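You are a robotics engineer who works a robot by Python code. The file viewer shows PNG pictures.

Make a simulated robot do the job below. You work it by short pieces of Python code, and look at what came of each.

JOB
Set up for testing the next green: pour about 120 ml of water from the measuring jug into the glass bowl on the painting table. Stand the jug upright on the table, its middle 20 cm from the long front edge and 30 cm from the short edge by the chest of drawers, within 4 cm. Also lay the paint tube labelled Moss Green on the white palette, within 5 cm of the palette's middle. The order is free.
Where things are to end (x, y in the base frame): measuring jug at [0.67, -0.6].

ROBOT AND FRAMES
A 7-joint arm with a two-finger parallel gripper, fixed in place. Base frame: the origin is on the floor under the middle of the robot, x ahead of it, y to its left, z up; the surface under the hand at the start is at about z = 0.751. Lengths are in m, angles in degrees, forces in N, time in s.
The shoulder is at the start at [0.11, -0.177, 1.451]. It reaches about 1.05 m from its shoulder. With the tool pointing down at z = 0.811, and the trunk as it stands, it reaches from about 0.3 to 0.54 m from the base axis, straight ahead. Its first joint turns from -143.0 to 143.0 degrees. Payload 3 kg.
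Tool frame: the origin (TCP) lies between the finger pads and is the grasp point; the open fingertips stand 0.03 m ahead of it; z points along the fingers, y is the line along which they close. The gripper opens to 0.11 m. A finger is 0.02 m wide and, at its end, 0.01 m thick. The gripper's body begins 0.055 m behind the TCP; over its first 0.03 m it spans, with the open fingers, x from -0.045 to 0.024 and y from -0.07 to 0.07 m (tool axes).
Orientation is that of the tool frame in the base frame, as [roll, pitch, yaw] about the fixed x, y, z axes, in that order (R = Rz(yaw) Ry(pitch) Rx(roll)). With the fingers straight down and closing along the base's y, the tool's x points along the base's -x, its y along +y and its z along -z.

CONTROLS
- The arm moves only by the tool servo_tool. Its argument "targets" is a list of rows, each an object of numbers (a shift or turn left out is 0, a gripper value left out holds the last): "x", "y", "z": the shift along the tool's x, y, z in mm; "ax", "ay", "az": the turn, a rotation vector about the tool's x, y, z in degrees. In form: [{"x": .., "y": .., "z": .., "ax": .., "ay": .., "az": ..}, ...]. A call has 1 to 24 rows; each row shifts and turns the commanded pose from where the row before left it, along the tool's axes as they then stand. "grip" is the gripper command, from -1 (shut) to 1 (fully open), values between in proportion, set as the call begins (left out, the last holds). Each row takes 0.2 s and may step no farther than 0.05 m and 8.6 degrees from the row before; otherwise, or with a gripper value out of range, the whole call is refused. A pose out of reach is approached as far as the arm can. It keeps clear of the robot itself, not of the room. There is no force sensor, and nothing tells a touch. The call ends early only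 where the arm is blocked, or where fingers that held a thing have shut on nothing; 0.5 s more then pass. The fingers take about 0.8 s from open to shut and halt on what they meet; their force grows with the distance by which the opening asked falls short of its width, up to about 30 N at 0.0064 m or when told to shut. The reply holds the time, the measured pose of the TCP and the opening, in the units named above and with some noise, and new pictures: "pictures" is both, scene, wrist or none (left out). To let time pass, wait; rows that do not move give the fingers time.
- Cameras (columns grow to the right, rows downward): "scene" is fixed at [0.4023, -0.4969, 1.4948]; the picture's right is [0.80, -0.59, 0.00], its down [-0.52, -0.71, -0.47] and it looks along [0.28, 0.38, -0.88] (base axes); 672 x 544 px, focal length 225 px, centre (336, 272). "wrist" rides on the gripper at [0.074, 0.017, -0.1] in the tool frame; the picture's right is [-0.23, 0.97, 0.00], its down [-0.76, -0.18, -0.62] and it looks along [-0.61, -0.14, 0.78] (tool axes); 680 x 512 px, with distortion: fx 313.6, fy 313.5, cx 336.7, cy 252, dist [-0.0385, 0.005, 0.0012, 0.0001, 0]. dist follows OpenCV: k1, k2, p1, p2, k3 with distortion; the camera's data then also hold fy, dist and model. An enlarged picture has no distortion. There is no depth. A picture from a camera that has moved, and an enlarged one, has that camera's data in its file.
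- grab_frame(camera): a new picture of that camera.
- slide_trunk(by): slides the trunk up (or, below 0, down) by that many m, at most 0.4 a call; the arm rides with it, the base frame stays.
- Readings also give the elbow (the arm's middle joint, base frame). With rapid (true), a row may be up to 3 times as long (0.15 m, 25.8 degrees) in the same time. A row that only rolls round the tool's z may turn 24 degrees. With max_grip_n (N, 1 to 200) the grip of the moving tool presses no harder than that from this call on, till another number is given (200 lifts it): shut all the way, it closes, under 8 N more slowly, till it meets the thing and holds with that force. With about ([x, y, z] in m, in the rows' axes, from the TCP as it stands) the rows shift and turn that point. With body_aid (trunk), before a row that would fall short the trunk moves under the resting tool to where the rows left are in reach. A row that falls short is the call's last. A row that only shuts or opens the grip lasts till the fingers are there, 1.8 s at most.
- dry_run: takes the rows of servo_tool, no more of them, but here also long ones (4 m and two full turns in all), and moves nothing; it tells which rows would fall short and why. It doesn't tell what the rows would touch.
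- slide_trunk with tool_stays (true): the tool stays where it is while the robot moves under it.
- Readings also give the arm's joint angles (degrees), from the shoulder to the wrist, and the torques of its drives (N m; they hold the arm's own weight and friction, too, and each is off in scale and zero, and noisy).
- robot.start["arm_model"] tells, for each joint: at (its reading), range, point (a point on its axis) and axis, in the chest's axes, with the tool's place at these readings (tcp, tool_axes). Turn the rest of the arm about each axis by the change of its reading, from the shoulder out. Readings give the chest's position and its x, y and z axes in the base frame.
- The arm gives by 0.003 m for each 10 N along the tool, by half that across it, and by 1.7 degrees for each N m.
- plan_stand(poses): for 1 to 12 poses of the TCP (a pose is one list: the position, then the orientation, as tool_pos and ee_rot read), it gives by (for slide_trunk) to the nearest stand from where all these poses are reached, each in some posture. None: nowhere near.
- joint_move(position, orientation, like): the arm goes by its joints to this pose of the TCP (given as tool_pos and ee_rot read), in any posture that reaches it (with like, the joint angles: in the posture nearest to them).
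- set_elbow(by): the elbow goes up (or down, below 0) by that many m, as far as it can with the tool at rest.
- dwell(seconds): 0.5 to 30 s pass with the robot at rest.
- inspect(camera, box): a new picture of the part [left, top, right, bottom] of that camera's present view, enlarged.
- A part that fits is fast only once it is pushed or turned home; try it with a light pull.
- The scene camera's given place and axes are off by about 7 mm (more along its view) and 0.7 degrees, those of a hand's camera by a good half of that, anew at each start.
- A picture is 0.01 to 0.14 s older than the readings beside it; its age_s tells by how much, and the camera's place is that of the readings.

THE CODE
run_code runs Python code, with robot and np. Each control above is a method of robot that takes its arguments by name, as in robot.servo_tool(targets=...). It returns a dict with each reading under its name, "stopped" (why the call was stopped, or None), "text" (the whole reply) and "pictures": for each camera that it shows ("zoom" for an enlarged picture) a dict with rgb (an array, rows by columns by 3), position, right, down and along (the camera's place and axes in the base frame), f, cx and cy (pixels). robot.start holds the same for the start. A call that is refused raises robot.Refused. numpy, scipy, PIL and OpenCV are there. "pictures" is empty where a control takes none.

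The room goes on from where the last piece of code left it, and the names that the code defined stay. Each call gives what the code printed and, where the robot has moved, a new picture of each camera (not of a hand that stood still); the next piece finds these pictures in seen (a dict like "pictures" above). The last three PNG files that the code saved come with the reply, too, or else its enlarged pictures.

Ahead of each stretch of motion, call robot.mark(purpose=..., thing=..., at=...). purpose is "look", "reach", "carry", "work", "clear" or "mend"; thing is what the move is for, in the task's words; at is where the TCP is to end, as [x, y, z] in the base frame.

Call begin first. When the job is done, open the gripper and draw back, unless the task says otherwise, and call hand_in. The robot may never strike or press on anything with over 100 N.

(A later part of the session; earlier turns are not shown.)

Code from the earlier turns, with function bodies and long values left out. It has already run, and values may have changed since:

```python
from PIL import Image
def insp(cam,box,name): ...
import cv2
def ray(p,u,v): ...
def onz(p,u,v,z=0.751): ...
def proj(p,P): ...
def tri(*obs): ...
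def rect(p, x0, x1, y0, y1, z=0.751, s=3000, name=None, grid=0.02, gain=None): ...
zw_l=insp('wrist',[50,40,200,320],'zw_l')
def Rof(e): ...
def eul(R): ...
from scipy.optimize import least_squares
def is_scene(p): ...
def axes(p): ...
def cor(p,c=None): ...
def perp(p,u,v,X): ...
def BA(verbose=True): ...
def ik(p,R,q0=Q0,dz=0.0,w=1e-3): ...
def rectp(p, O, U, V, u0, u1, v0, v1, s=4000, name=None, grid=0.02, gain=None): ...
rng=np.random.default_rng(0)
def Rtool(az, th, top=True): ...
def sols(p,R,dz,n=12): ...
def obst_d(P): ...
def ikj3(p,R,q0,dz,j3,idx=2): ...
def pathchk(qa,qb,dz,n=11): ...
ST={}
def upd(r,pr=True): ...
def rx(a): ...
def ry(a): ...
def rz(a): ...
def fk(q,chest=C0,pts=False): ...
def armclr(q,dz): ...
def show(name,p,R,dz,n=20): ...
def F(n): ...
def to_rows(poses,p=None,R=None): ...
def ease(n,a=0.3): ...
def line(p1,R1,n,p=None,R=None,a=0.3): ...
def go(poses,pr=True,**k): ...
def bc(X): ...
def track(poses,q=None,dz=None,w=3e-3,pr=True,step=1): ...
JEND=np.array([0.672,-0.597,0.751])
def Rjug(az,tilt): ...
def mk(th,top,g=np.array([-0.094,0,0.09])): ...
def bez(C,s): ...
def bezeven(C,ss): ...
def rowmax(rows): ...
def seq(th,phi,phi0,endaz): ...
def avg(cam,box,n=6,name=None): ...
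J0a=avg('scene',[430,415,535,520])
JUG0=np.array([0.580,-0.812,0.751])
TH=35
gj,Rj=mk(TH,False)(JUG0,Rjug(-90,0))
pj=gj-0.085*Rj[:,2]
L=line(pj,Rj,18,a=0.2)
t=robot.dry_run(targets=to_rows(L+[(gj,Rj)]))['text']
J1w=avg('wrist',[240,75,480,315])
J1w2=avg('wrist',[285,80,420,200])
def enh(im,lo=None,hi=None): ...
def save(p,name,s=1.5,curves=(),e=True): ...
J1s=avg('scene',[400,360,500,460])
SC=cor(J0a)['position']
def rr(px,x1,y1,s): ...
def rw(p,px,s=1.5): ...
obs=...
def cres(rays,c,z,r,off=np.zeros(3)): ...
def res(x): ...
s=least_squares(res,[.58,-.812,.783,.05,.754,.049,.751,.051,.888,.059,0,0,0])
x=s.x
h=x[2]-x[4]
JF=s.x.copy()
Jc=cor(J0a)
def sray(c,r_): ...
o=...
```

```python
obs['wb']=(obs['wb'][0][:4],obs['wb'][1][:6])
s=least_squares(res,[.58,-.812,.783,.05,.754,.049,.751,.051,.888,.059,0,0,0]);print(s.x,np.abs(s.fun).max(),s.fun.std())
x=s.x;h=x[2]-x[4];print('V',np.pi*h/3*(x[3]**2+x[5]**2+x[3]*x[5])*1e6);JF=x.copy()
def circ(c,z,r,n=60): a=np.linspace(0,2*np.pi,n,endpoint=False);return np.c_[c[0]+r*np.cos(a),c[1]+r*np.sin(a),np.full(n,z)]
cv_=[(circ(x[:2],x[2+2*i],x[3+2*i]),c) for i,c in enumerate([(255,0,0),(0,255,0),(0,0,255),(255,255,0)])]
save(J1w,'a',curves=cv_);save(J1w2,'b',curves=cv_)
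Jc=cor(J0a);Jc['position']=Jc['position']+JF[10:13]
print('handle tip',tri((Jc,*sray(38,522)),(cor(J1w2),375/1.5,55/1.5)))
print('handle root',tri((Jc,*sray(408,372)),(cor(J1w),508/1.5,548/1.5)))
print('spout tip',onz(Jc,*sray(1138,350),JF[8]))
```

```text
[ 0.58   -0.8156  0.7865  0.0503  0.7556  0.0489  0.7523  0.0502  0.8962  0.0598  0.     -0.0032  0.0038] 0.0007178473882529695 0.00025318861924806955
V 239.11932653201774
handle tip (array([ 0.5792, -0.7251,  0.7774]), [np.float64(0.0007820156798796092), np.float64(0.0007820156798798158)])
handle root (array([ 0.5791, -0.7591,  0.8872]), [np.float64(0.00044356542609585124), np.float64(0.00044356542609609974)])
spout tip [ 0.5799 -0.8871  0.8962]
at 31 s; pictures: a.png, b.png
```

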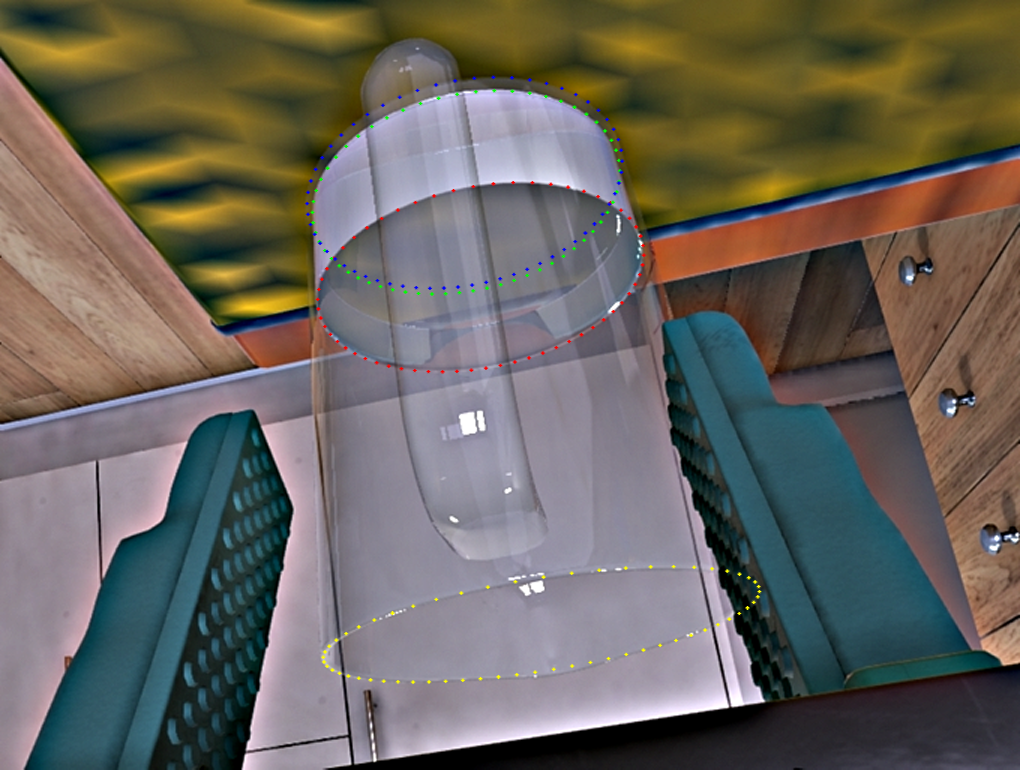

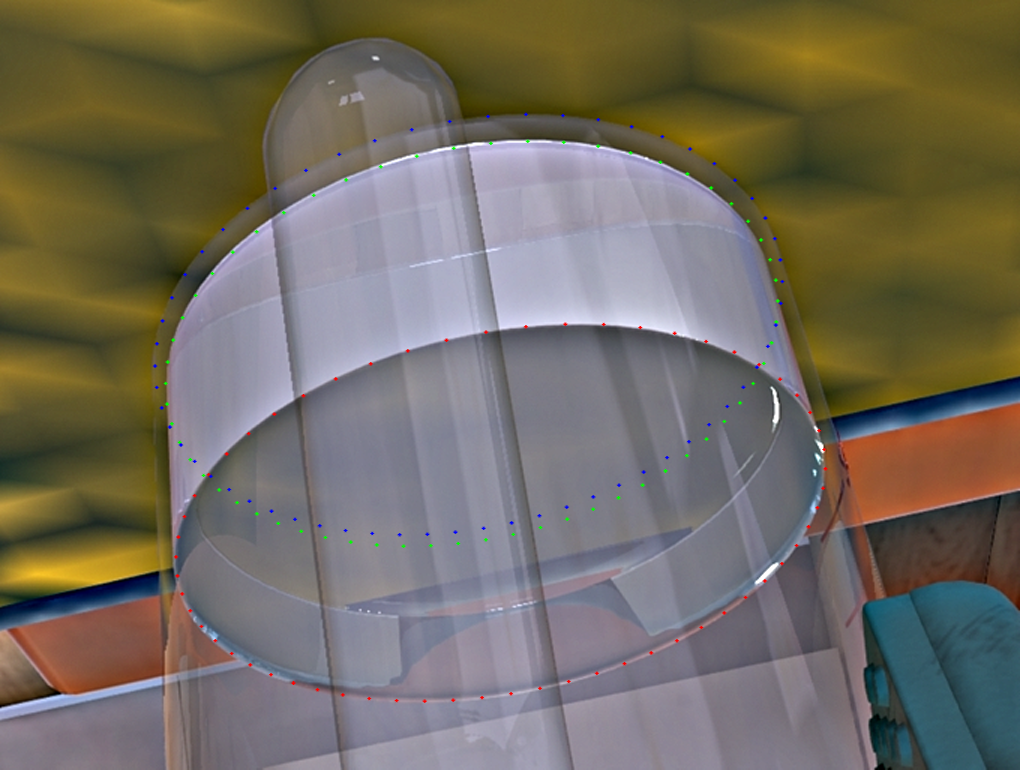

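```python
from scipy.optimize import brentq
def rin(z): return 0.0489+(z-0.0035)*(0.0575-0.0489)/0.1405
for ml,uv in ((250,(493,252)),(500,(559,193)),(750,(626,133.5)),(1000,(692,73))):
    u,v=sray(*uv);z=brentq(lambda z:np.linalg.norm(onz(Jc,u,v,0.7523+z)[:2]-JF[:2])-rin(z)-0.002,ml/8500-0.02,ml/8500+0.03)
    a,b=rin(.0035),rin(z);print(ml,z,np.pi*(z-.0035)/3*(a*a+b*b+a*b)*1e6,onz(Jc,u,v,0.7523+z)[:2]-JF[:2])
JUG0=np.array([0.580,-0.8156,0.7518])
gj=np.array([0.5788,-0.7215,0.7518+0.093])
r=go(line(gj,Rj,8))
g1=insp('wrist',[200,100,520,330],'g1');g2=insp('scene',[400,375,500,475],'g2')
```

```text
250 0.036650653345138756 259.511452847363 [ 0.0529 -0.0021]
500 0.06739364230378049 519.3937758262373 [ 0.0548 -0.002 ]
750 0.09585473955913633 777.083238519939 [ 0.0565 -0.0019]
1000 0.12245445608213555 1033.2731079763325 [ 0.0582 -0.0016]
stopped: None
time_s: 33.1
tool_pos: [0.5786, -0.7221, 0.8453]
ee_rot: [-179.7, 34.8, 90.0]
finger_gap: 0.0607
joint angles: [32.3, 17.8, 5.3, 12.3, -20.5, -26.8, 49.9]
joint torques: [-0.39, 18.88, 1.39, 5.0, -0.75, 0.41, -0.1]
elbow: [0.4226, -0.432, 1.0293]
joints allow a turn about the tool's z of: [120.0, -220.0]
trunk travel left (down, up): [-0.688, 0.202]
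chest position: [0.0028, -0.0025, 1.2965]
chest axes: [[1.0, 0.0, -0.0017], [0.0, 1.0, 0.0027], [0.0017, -0.0027, 1.0]]
clr (np.float64(0.161), 14)
err [-0.0002 -0.0006  0.0005] [ 0.3  0.2 -0. ]
g1 (513, 680, 3) {'position': array([ 0.5948, -0.602 ,  0.8844]), 'right': array([ 0.9739, -0.1886,  0.1264]), 'down': array([-0.1749, -0.2678,  0.9475]), 'along': array([-0.1448, -0.9448, -0.2937]), 'f': 652.9, 'cx': 289.5, 'cy': 336.5, 'age_s': 0.096}
g2 (544, 672, 3) {'position': array([ 0.4023, -0.4969,  1.4948]), 'right': array([ 0.8049, -0.5934,  0.    ]), 'down': array([-0.524 , -0.7107, -0.4694]), 'along': array([ 0.2786,  0.3778, -0.883 ]), 'f': 1225.1, 'cx': -284.2, 'cy': -560.3, 'age_s': 0.096}
at 33 s; pictures: scene, wrist, g1.png, g2.png
```

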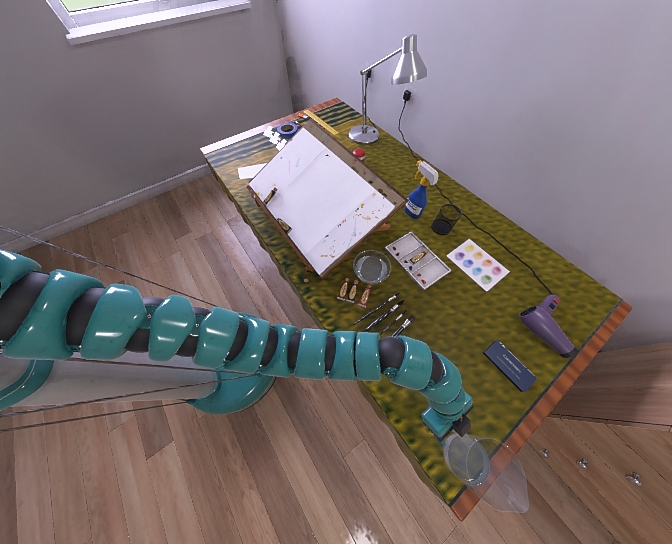

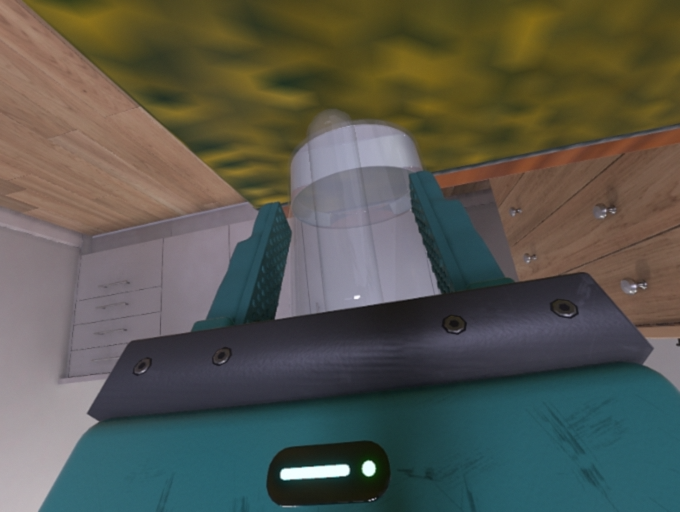

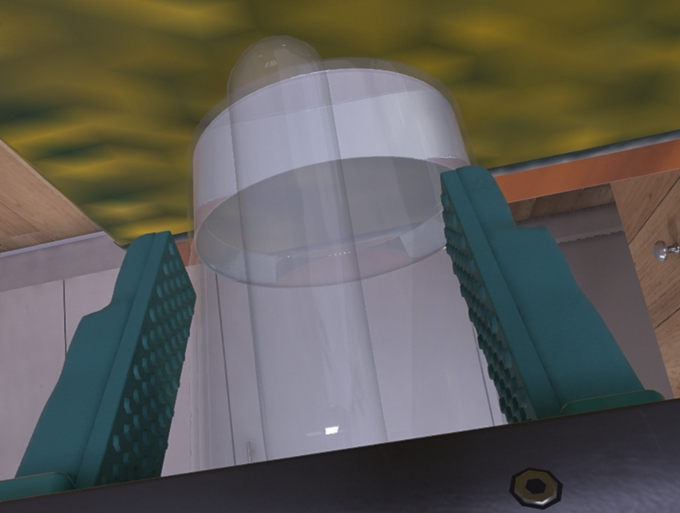

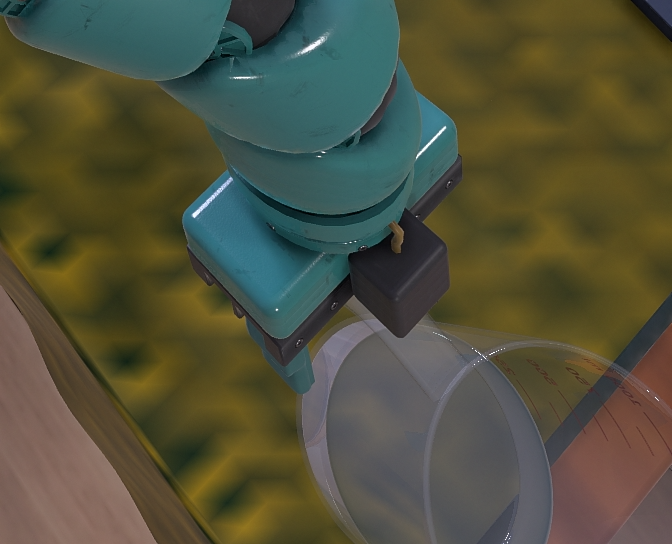

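```python
Gpre=avg('wrist',[260,100,460,250],4)
r=upd(robot.servo_tool(targets=[{'x':0}],grip=-1))
G0=avg('wrist',[260,100,460,250],4);G0s=avg('scene',[430,415,535,520],3)
rG=ST['r']
save(G0,'a',curves=cv_);save(G0s,'b',1.2,curves=[(P-JF[10:13],c) for P,c in cv_])
```

```text
stopped: None
time_s: 34.2
tool_pos: [0.5785, -0.7218, 0.845]
ee_rot: [-179.9, 34.7, 90.0]
finger_gap: 0.0221
joint angles: [32.4, 17.8, 5.2, 12.3, -20.3, -26.9, 49.8]
joint torques: [-0.36, 20.79, 1.97, 7.19, -1.14, 0.87, -0.16]
elbow: [0.4226, -0.432, 1.0293]
joints allow a turn about the tool's z of: [120.0, -220.0]
trunk travel left (down, up): [-0.688, 0.202]
chest position: [0.0028, -0.0024, 1.2965]
chest axes: [[1.0, 0.0, -0.0017], [0.0, 1.0, 0.0027], [0.0017, -0.0027, 1.0]]
clr (np.float64(0.16), 14)
at 34 s; pictures: scene, wrist, a.png, b.png
```

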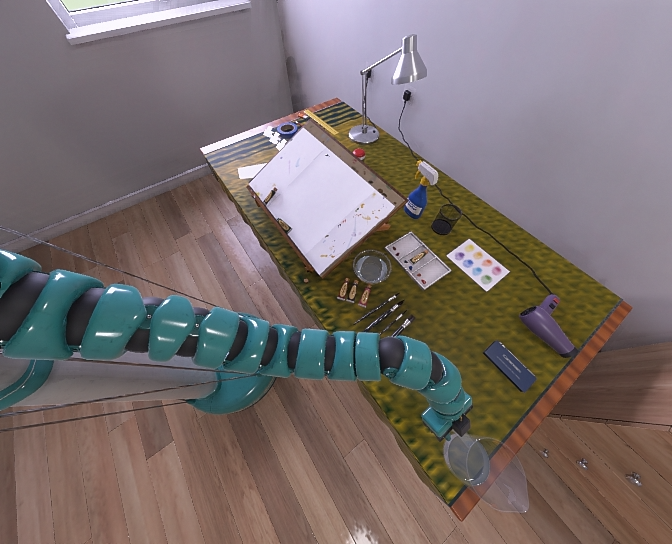

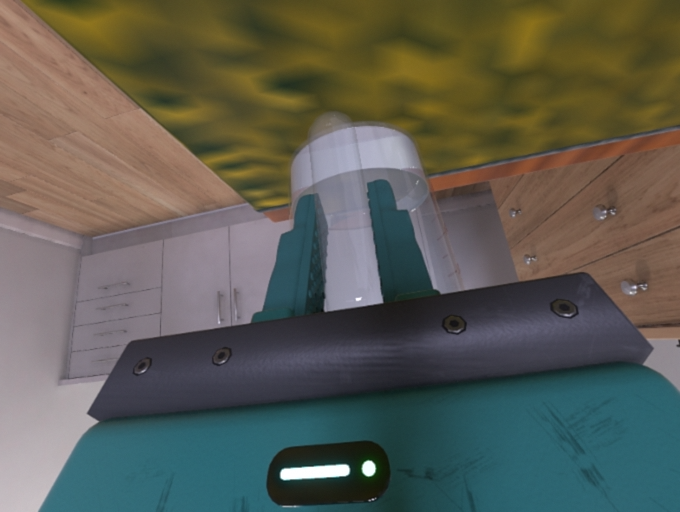

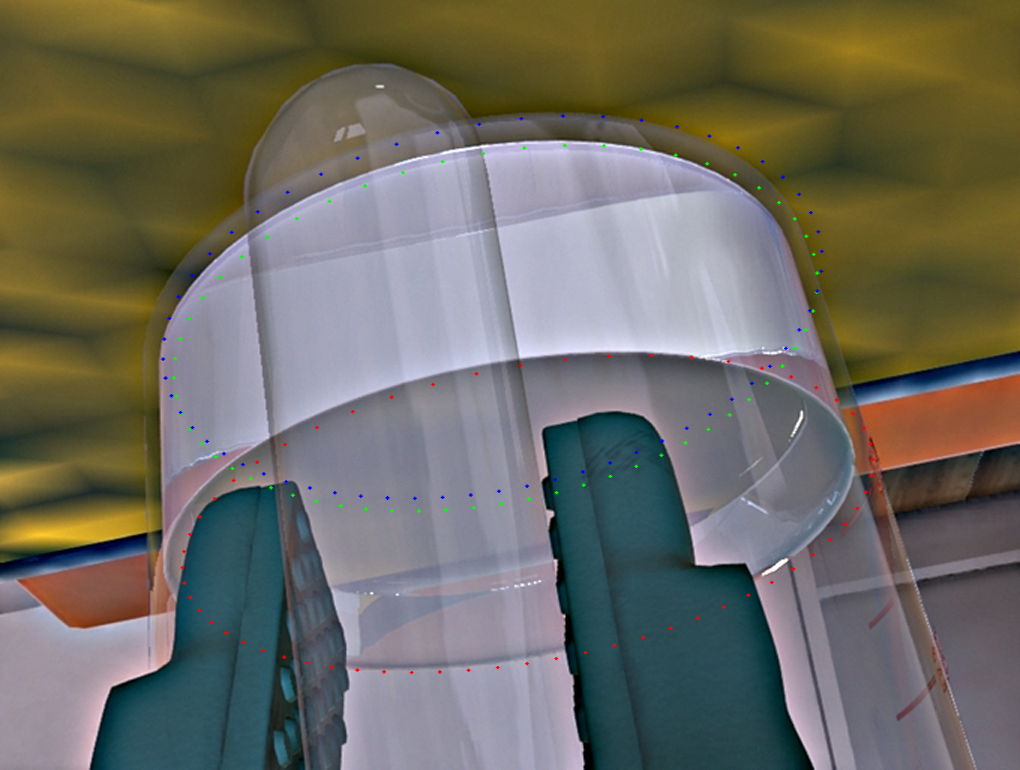

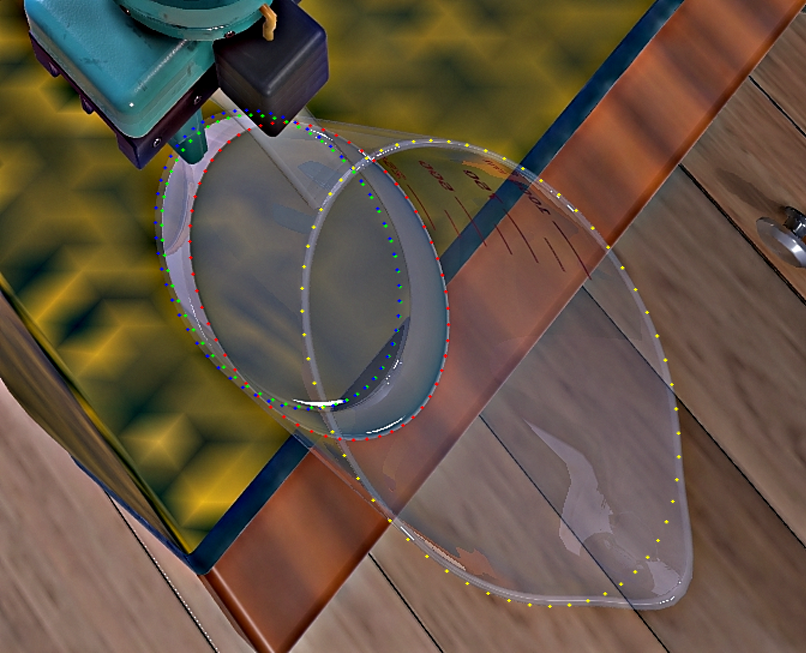

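```python
BB=[340,238,404,298]
B0s=avg('scene',BB,6)
rect(cor(B0s),0.68,0.85,-0.32,-0.15,s=6000,name='rb',gain=(20,1.8))
im=cv2.resize(enh(zw_l['rgb'])[250:410,170:310],None,fx=6,fy=6,interpolation=cv2.INTER_CUBIC);Image.fromarray(im).save('a.png')
```

```text
at 34 s; pictures: rb.png, a.png
```

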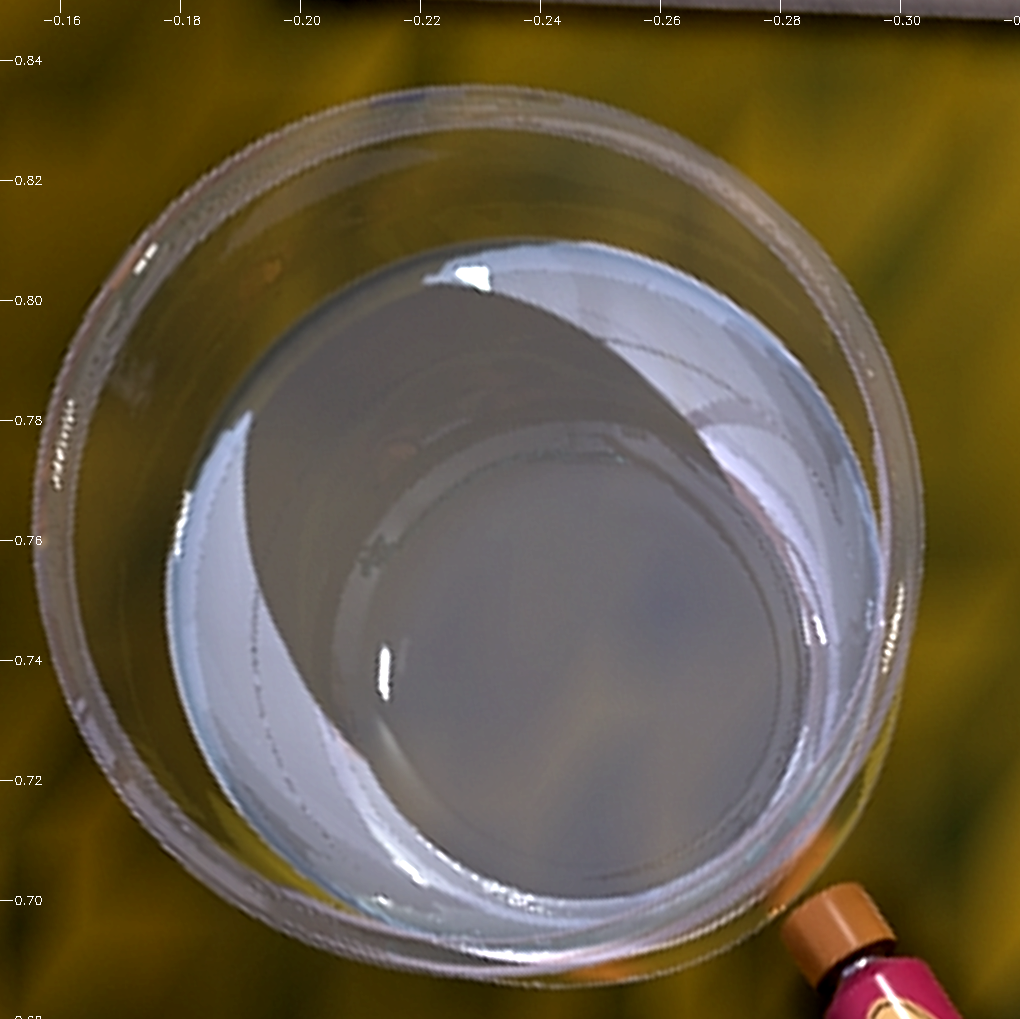

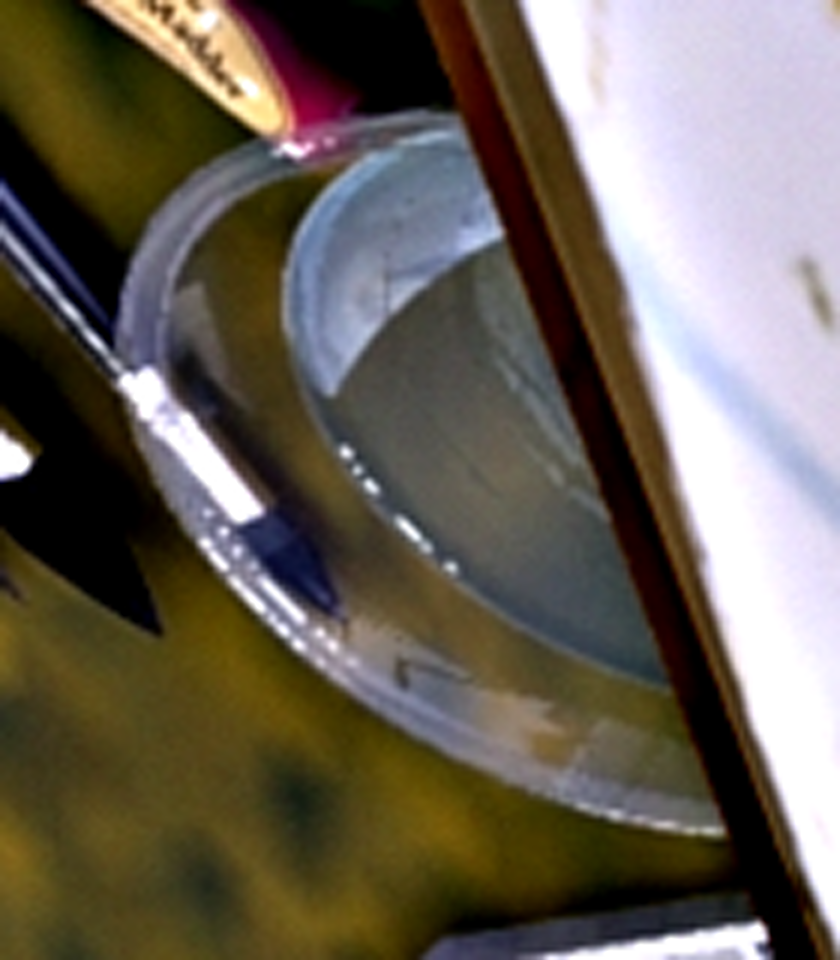

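```python
def rl(px): return [ray(cor(zw_l),170+(u+.5)/6-.5,250+(v+.5)/6-.5) for u,v in px]
ob={'rim':rr([(33,530),(480,84),(925,530),(480,976),(165,215),(795,215)],.85,-.15,6000)+rl([(115,335),(150,215),(270,135),(440,108),(180,525),(400,730),(700,836)]),
    'w':rr([(165,595),(524,237),(882,595),(524,953),(272,342),(778,342)],.85,-.15,6000)+rl([(282,300),(330,185),(440,132),(330,455),(470,595),(660,688)])}
s=least_squares(lambda x:np.r_[cres(ob['rim'],x[:2],x[2],x[3]),cres(ob['w'],x[:2],x[4],x[5])],[.74,-.245,.8,.07,.78,.055]);print(s.x,np.abs(s.fun).max());BF=s.x.copy()
# jug volume model (scaled to the marks)
KS=1/1.037
gx=np.arange(-0.06,0.075,0.001)+.0005;gy=np.arange(-0.06,0.06,0.001)+.0005;gz=np.arange(0.0035,0.144,0.001)+.0005
GX,GY,GZ=np.meshgrid(gx,gy,gz,indexing='ij');m=np.hypot(GX,GY)<rin(GZ);VOX=np.c_[GX[m],GY[m],GZ[m]]+rng.uniform(-.0005,.0005,(m.sum(),3))
def vol(up,level): return (VOX@up<level).sum()*1e-3*KS
for t in range(58,90,2):
    up=np.array([-np.sin(np.radians(t)),0,np.cos(np.radians(t))])
    print(t,[round(vol(up,up@np.array(l))) for l in ([0.0575,0,0.144],[0.064,0,0.144],[0.070,0,0.144],[0.056,0,0.115])])
```

```text
[ 0.7296 -0.2531  0.8167  0.0681  0.7961  0.0561] 0.0010323797225661588
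58 [417, 343, 282, 243]
60 [374, 301, 241, 216]
62 [332, 261, 203, 191]
64 [292, 223, 168, 167]
66 [254, 187, 135, 144]
68 [218, 154, 106, 123]
70 [184, 123, 79, 103]
72 [152, 95, 55, 84]
74 [122, 69, 35, 67]
76 [94, 47, 19, 51]
78 [69, 28, 8, 37]
80 [46, 13, 1, 25]
82 [27, 3, 0, 14]
84 [11, 0, 0, 5]
86 [1, 0, 0, 0]
88 [0, 0, 0, 0]
at 34 s; pictures: none, as the robot has not moved
```

```python
BOWL=BF[:2].copy();LIP=np.array([0.0715,0,0.144])
JUG0=np.array([0.5795,-0.8156,0.7518])
Rj0=Rjug(-90,0);pG=np.array(rG['tool_pos']);RG=Rof(rG['ee_rot'])
g_j=Rj0.T@(pG-JUG0);R_jt=Rj0.T@RG
def tool_of(o,Rj): return o+Rj@g_j,Rj@R_jt
def jug_of(p,R): Rj=R@R_jt.T;return p-Rj@g_j,Rj
aa=np.linspace(0,2*np.pi,48,endpoint=False)
def rout(z,a): return 0.0505+z/0.144*0.0093+0.012*np.clip((z-0.10)/0.044,0,1)**2*np.exp(-(np.angle(np.exp(1j*a))/0.35)**2)
JP=np.array([[rout(z,a)*np.cos(a),rout(z,a)*np.sin(a),z] for z in np.linspace(0,.144,25) for a in aa])
def jugclr(o,Rj):
    P=o+JP@Rj.T
    db=np.hypot(np.maximum(np.hypot(*(P[:,:2]-BOWL).T)-.069,0),np.maximum(P[:,2]-.820,0)).min()
    return round(db,3),round(P[:,2].min()-0.751,3)
PHI=85;hh=np.array([np.cos(np.radians(PHI)),np.sin(np.radians(PHI)),0])
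from scipy.interpolate import PchipInterpolator as PI
fz=PI([0,20,40,58,68,80],[0.952,0.917,0.882,0.852,0.843,0.838]);fb=PI([0,20,40,58,68,80],[0.115,0.075,0.042,0.022,0.02,0.02]);fa=PI([0,25,50,80],[50,74,PHI,PHI])
def pour(t):
    Rj=Rjug(float(fa(t)),t);lip=np.array([*BOWL,float(fz(t))])-hh*float(fb(t));return lip-Rj@LIP,Rj
for t in range(0,80,8): print(t,pour(t)[0],jugclr(*pour(t)))
robot.mark(purpose='carry',thing='measuring jug',at=[float(v) for v in tool_of(*pour(50))[0]])
OL=JUG0+[0.002,0.008,0.045]
r=go(line(*tool_of(OL,Rj0),6))
G1=avg('wrist',[260,100,460,250],3)
Image.fromarray(np.hstack([G0['rgb'],G1['rgb']])).save('a.png')
```

```text
0 [ 0.6736 -0.4224  0.808 ] (np.float64(0.058), np.float64(0.057))
8 [ 0.6746 -0.4289  0.8054] (np.float64(0.06), np.float64(0.047))
16 [ 0.6804 -0.4352  0.8053] (np.float64(0.057), np.float64(0.04))
24 [ 0.6882 -0.4394  0.8075] (np.float64(0.052), np.float64(0.036))
32 [ 0.6971 -0.441   0.8116] (np.float64(0.044), np.float64(0.034))
40 [ 0.7069 -0.4411  0.8176] (np.float64(0.035), np.float64(0.034))
48 [ 0.7131 -0.4383  0.8243] (np.float64(0.025), np.float64(0.036))
56 [ 0.7137 -0.4347  0.8332] (np.float64(0.018), np.float64(0.04))
64 [ 0.7138 -0.4336  0.847 ] (np.float64(0.017), np.float64(0.051))
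72 [ 0.714  -0.4315  0.8643] (np.float64(0.02), np.float64(0.065))
stopped: None
time_s: 35.9
tool_pos: [0.5784, -0.7154, 0.8907]
ee_rot: [-179.6, 34.3, 90.1]
finger_gap: 0.0218
joint angles: [31.9, 17.8, 5.4, 14.8, -19.7, -30.1, 46.5]
joint torques: [-0.93, 26.8, 2.7, 7.07, -1.48, 2.06, -0.05]
elbow: [0.4237, -0.4314, 1.0449]
joints allow a turn about the tool's z of: [120.0, -220.0]
trunk travel left (down, up): [-0.688, 0.202]
chest position: [0.0022, -0.004, 1.2959]
chest axes: [[1.0, 0.0, -0.002], [0.0, 1.0, 0.0032], [0.002, -0.0032, 1.0]]
clr (np.float64(0.208), 14)
err [-0.0021 -0.0016  0.0007] [ 0.24  0.4  -0.08]
at 36 s; pictures: scene, wrist, a.png
```

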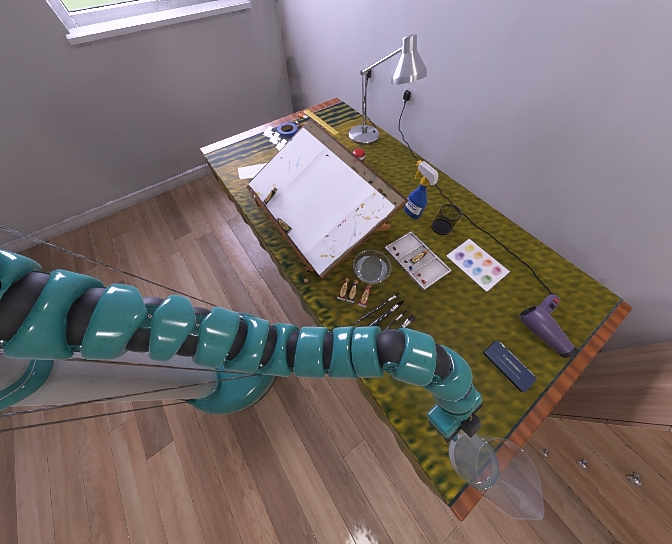

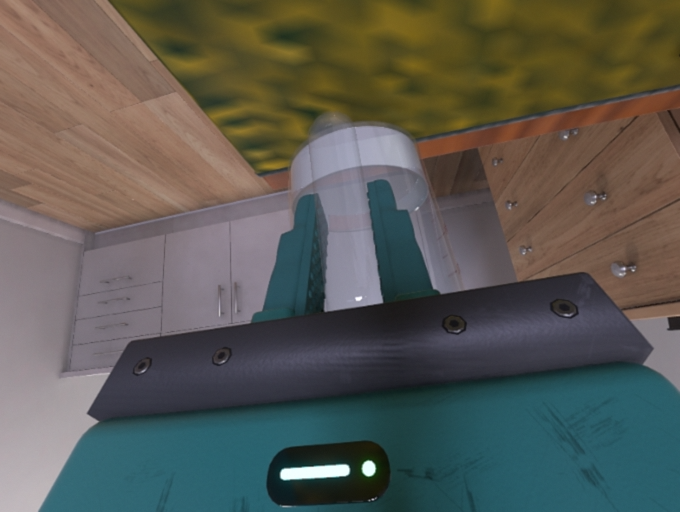

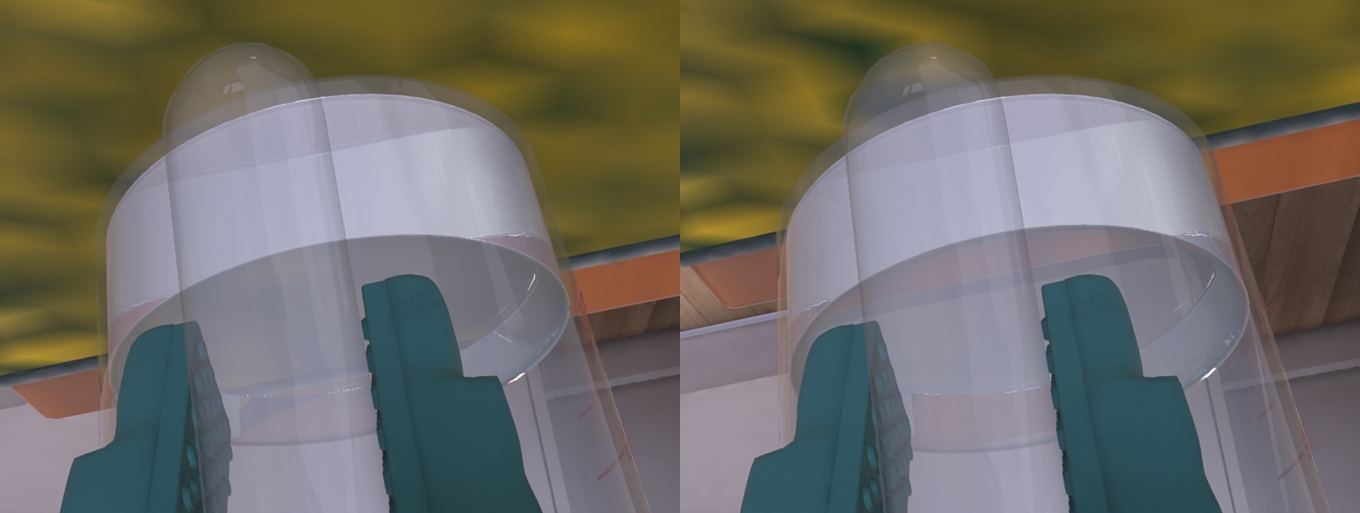

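```python
o0,Rj_=jug_of(ST['p'],ST['R']);o1=pour(0)[0]
Cj=[o0,[0.66,-0.76,0.82],[0.70,-0.55,0.82],o1]
def carry_pose(s):
    return bezeven(Cj,[s])[0][0],Rjug(-90+140*s,0)
full=[tool_of(*carry_pose(s)) for s in np.linspace(0,1,9)[1:]]+[tool_of(*pour(t)) for t in (12,25,38,50,60,70,78,60,45,30,15)]
full+=[tool_of(np.array([0.675,-0.52,0.79]),Rjug(42,0)),tool_of(JEND,Rjug(28,0))]
o=track(full)
print(robot.dry_run(targets=to_rows(full))['text'])
```

```text
[ 0.586 -0.684  0.9  ] [ 34.  15.   6.  20. -10. -31.  30.] 0.0 0.0 arm 0.215 hand 0.118
[ 0.585 -0.652  0.905] [ 37.  12.   6.  23.   1. -32.  14.] 0.0 0.0 arm 0.215 hand 0.123
[ 0.583 -0.623  0.908] [ 41.  11.   6.  25.  13. -33.  -1.] 0.0 0.0 arm 0.221 hand 0.126
[ 0.582 -0.598  0.909] [ 45.  11.   6.  26.  26. -34. -15.] 0.0 0.0 arm 0.224 hand 0.128
[ 0.584 -0.574  0.909] [ 48.  12.   5.  25.  36. -35. -31.] 0.0 0.0 arm 0.224 hand 0.127
[ 0.591 -0.551  0.908] [ 49.  13.   5.  23.  43. -37. -46.] 0.0 0.0 arm 0.223 hand 0.126
[ 0.602 -0.525  0.905] [ 47.  14.   5.  21.  47. -38. -61.] 0.0 0.0 arm 0.22 hand 0.124
[ 0.614 -0.495  0.901] [ 38.  16.  10.  17.  55. -39. -77.] 0.0 0.0 arm 0.216 hand 0.12
[ 0.646 -0.497  0.916] [ 14.  21.  21.  11.  43. -39. -98.] 0.0001 0.0 arm 0.244 hand 0.133
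[ 0.678 -0.484  0.932] [   8.   24.   18.   10.   22.  -39. -108.] 0.0 0.0 arm 0.269 hand 0.15
[ 0.703 -0.458  0.947] [   0.   24.   18.   11.    9.  -38. -111.] 0.0 0.0 arm 0.264 hand 0.166
[ 0.715 -0.426  0.958] [  -9.   22.   19.   12.   -0.  -38. -111.] 0.0 0.0 arm 0.223 hand 0.172
[ 0.718 -0.401  0.968] [ -16.   21.   19.   13.   -9.  -39. -108.] 0.0 0.0 arm 0.19 hand 0.166
[ 0.72  -0.377  0.98 ] [ -22.   21.   19.   13.  -20.  -38. -106.] 0.0 0.0 arm 0.163 hand 0.141
[ 0.722 -0.357  0.99 ] [ -26.   21.   18.   13.  -29.  -38. -104.] 0.0 0.0 arm 0.144 hand 0.121
[ 0.718 -0.401  0.968] [ -16.   21.   19.   13.   -9.  -39. -108.] 0.0 0.0 arm 0.19 hand 0.166
[ 0.712 -0.44   0.954] [  -5.   23.   18.   12.    3.  -38. -112.] 0.0 0.0 arm 0.243 hand 0.172
[ 0.688 -0.475  0.938] [   5.   24.   18.   10.   17.  -39. -109.] 0.0 0.0 arm 0.275 hand 0.156
[ 0.654 -0.496  0.919] [  13.   22.   20.   10.   37.  -39. -101.] 0.0 0.0 arm 0.251 hand 0.137
[ 0.606 -0.584  0.883] [ 26.  21.  20.   8.  53. -35. -93.] 0.0 0.0 arm 0.198 hand 0.102
[ 0.59  -0.642  0.844] [ 33.  21.  17.   6.  49. -31. -90.] 0.0 0.0 arm 0.159 hand 0.063
every row is in reach
at 36 s; pictures: scene, wrist
```

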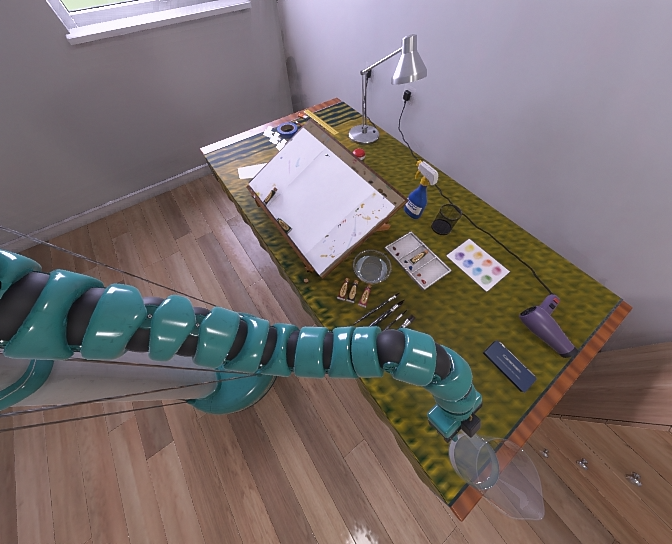

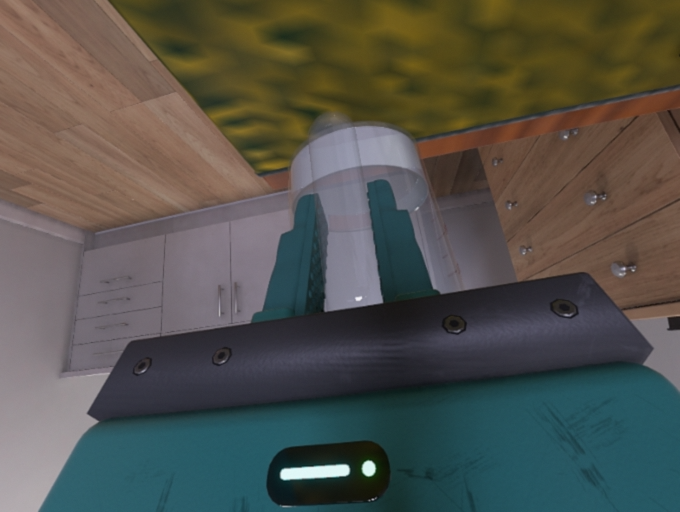

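```python
C1=[tool_of(*carry_pose(s)) for s in ease(24,0.2)]
C2=[tool_of(*pour(48*s)) for s in ease(18,0.35)]
print(rowmax(to_rows(C1+C2)))
r=go(C1,pr=False)
if not r['stopped'] and np.linalg.norm(ST['p']-C1[-1][0])<0.008:
    robot.mark(purpose='work',thing='measuring jug',at=[float(v) for v in tool_of(*pour(70))[0]])
    r=go(C2)
def tilt_now():
    o,Rj=jug_of(ST['p'],ST['R']);return o,Rj,np.degrees(np.arccos(Rj[2,2])),o+Rj@LIP
def wline(o,Rj,V,up=None):
    up=Rj[2] if up is None else up
    lv=np.quantile(VOX@up,V/(len(VOX)*1e-3*KS));P=[]
    for a in np.linspace(0,2*np.pi,240,endpoint=False):
        k=(0.0575-0.0489)/0.1405;c=np.cos(a)*up[0]+np.sin(a)*up[1]
        z=(lv-c*rin(0))/(up[2]+c*k)
        if .0035<z<.144: P.append([rin(z)*np.cos(a),rin(z)*np.sin(a),z])
    for y in np.linspace(-.049,.049,25):
        x=(lv-up[2]*.0035-up[1]*y)/up[0] if abs(up[0])>1e-6 else 1
        if np.hypot(x,y)<0.0489: P.append([x,y,.0035])
    return o+np.array(P)@Rj.T
def jcurves(Vs=(230,)):
    o,Rj,t,lip=tilt_now();cols=[(255,0,0),(255,0,255),(0,255,255),(255,128,0)]
    return [(o+circ([0,0],.0035,.0489)@Rj.T,(0,255,0)),(o+JP[-48:]@Rj.T,(255,255,0)),(circ(BOWL,BF[2],BF[3]),(0,0,255))]+[(wline(o,Rj,V),c) for V,c in zip(Vs,cols)]
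print(tilt_now()[2:])
WB=[240,100,480,330];SB=[335,230,445,340]
P0w=avg('wrist',WB,3);P0s=avg('scene',SB,3)
save(P0w,'a',curves=jcurves());save(P0s,'b',curves=jcurves())
```

```text
(np.float64(13.895407924840095), np.float64(7.288503253796111))
err [ 0.0019  0.001  -0.0042] [ 0.33  0.5  -0.25]
stopped: None
time_s: 46.0
tool_pos: [0.714, -0.4329, 0.956]
ee_rot: [-179.6, -13.2, -95.4]
finger_gap: 0.0218
joint angles: [-21.6, 25.5, 26.8, 6.8, -0.8, -34.2, -115.5]
joint torques: [-0.68, 19.68, 3.11, 9.6, -0.51, 0.75, -0.07]
elbow: [0.5259, -0.2621, 1.1748]
joints allow a turn about the tool's z of: [280.0, -60.0]
trunk travel left (down, up): [-0.688, 0.202]
chest position: [0.0041, -0.0015, 1.2936]
chest axes: [[1.0, 0.0, -0.0026], [0.0, 1.0, 0.002], [0.0026, -0.002, 1.0]]
clr (np.float64(0.232), 14)
err [-0.0007 -0.001  -0.0004] [ 0.23 -0.1   0.28]
(np.float64(47.90084725724401), array([ 0.7273, -0.285 ,  0.8674]))
at 46 s; pictures: scene, wrist, a.png, b.png
```

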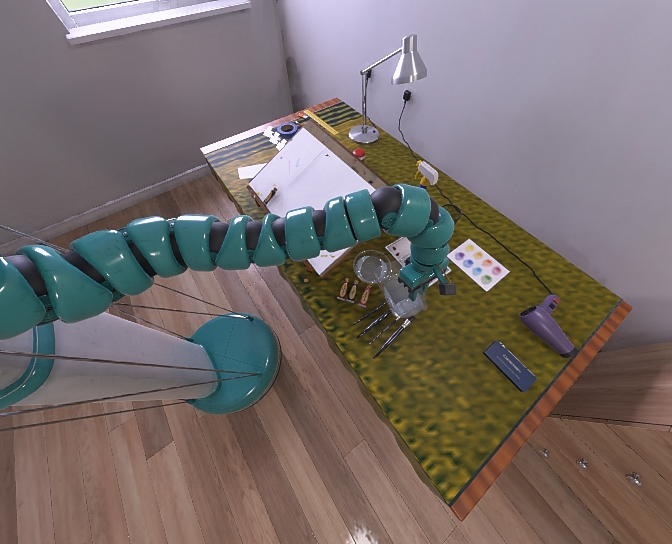

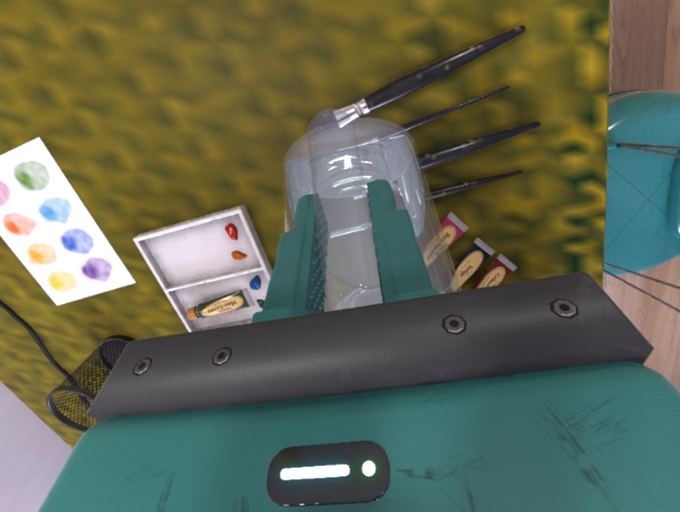

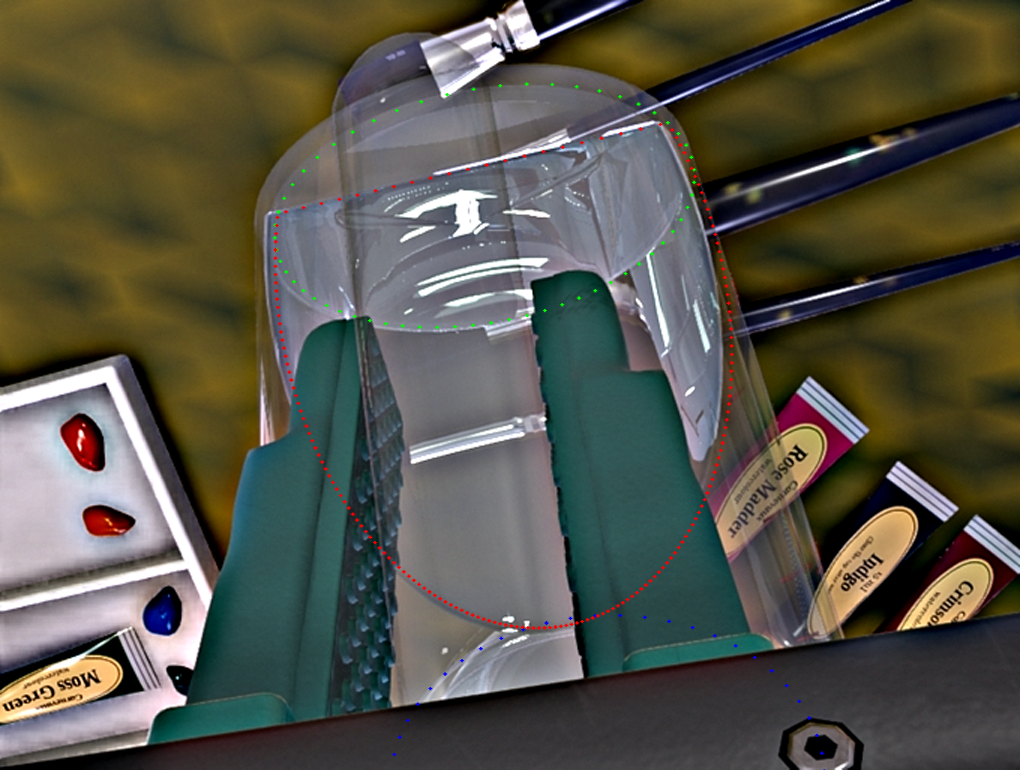

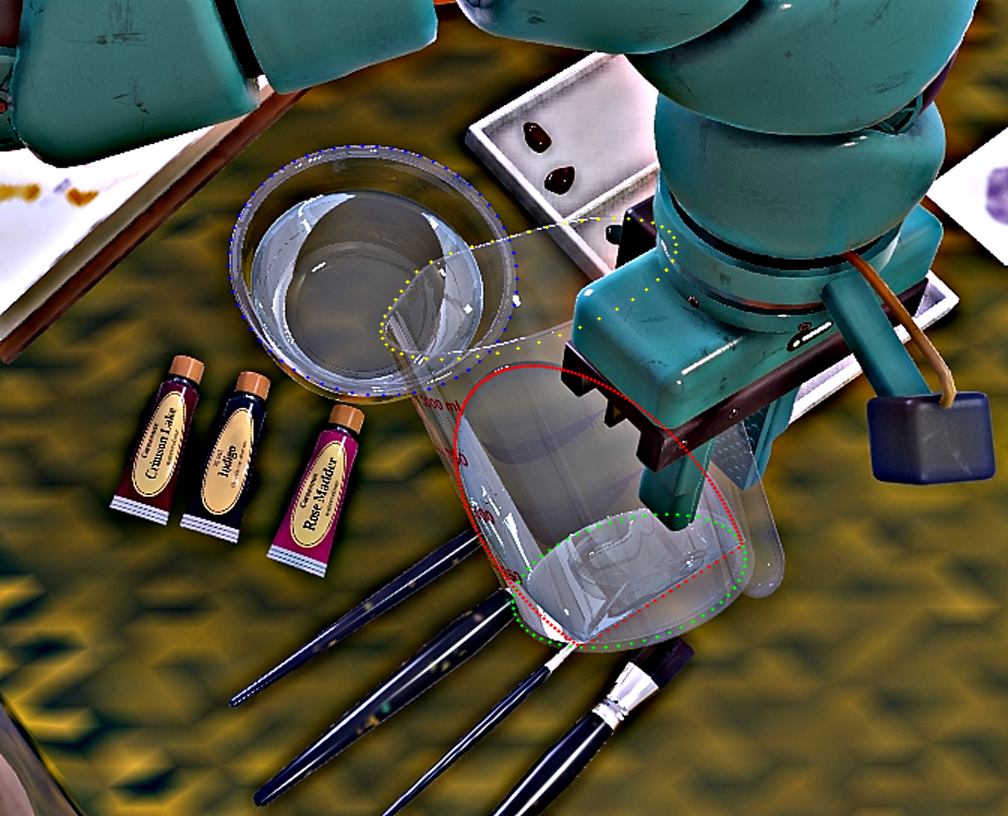

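```python
ts=[48.6,49.9,51.7,53.7,55.6,57.2,58.5,59.5,60.3,61.0,61.6,62.2,62.8,63.4,64.0,64.6,65.2,65.8,66.3,66.7,67.0]
r=go([tool_of(*pour(t)) for t in ts])
print(tilt_now()[2:])
P1w=avg('wrist',WB,1);P1s=avg('scene',SB,1)
save(P1w,'a',curves=jcurves((230,170,110)));save(P1s,'b',curves=jcurves(())[:1])
```

```text
stopped: None
time_s: 50.4
tool_pos: [0.7189, -0.3844, 0.9748]
ee_rot: [179.8, -31.9, -94.7]
finger_gap: 0.0218
joint angles: [-37.5, 24.6, 29.1, 6.3, -17.4, -32.6, -107.6]
joint torques: [-0.58, 16.58, 3.89, 9.64, -1.54, 1.05, -0.1]
elbow: [0.5254, -0.1742, 1.165]
joints allow a turn about the tool's z of: [280.0, -60.0]
trunk travel left (down, up): [-0.688, 0.202]
chest position: [0.0041, -0.0017, 1.2946]
chest axes: [[1.0, 0.0, -0.0026], [0.0, 1.0, 0.0015], [0.0026, -0.0015, 1.0]]
clr (np.float64(0.17), 14)
err [-0.0002 -0.0003 -0.0011] [-0.14 -0.4  -0.25]
(np.float64(66.60059731366165), array([ 0.7268, -0.2724,  0.8433]))
at 51 s; pictures: scene, wrist, a.png, b.png
```

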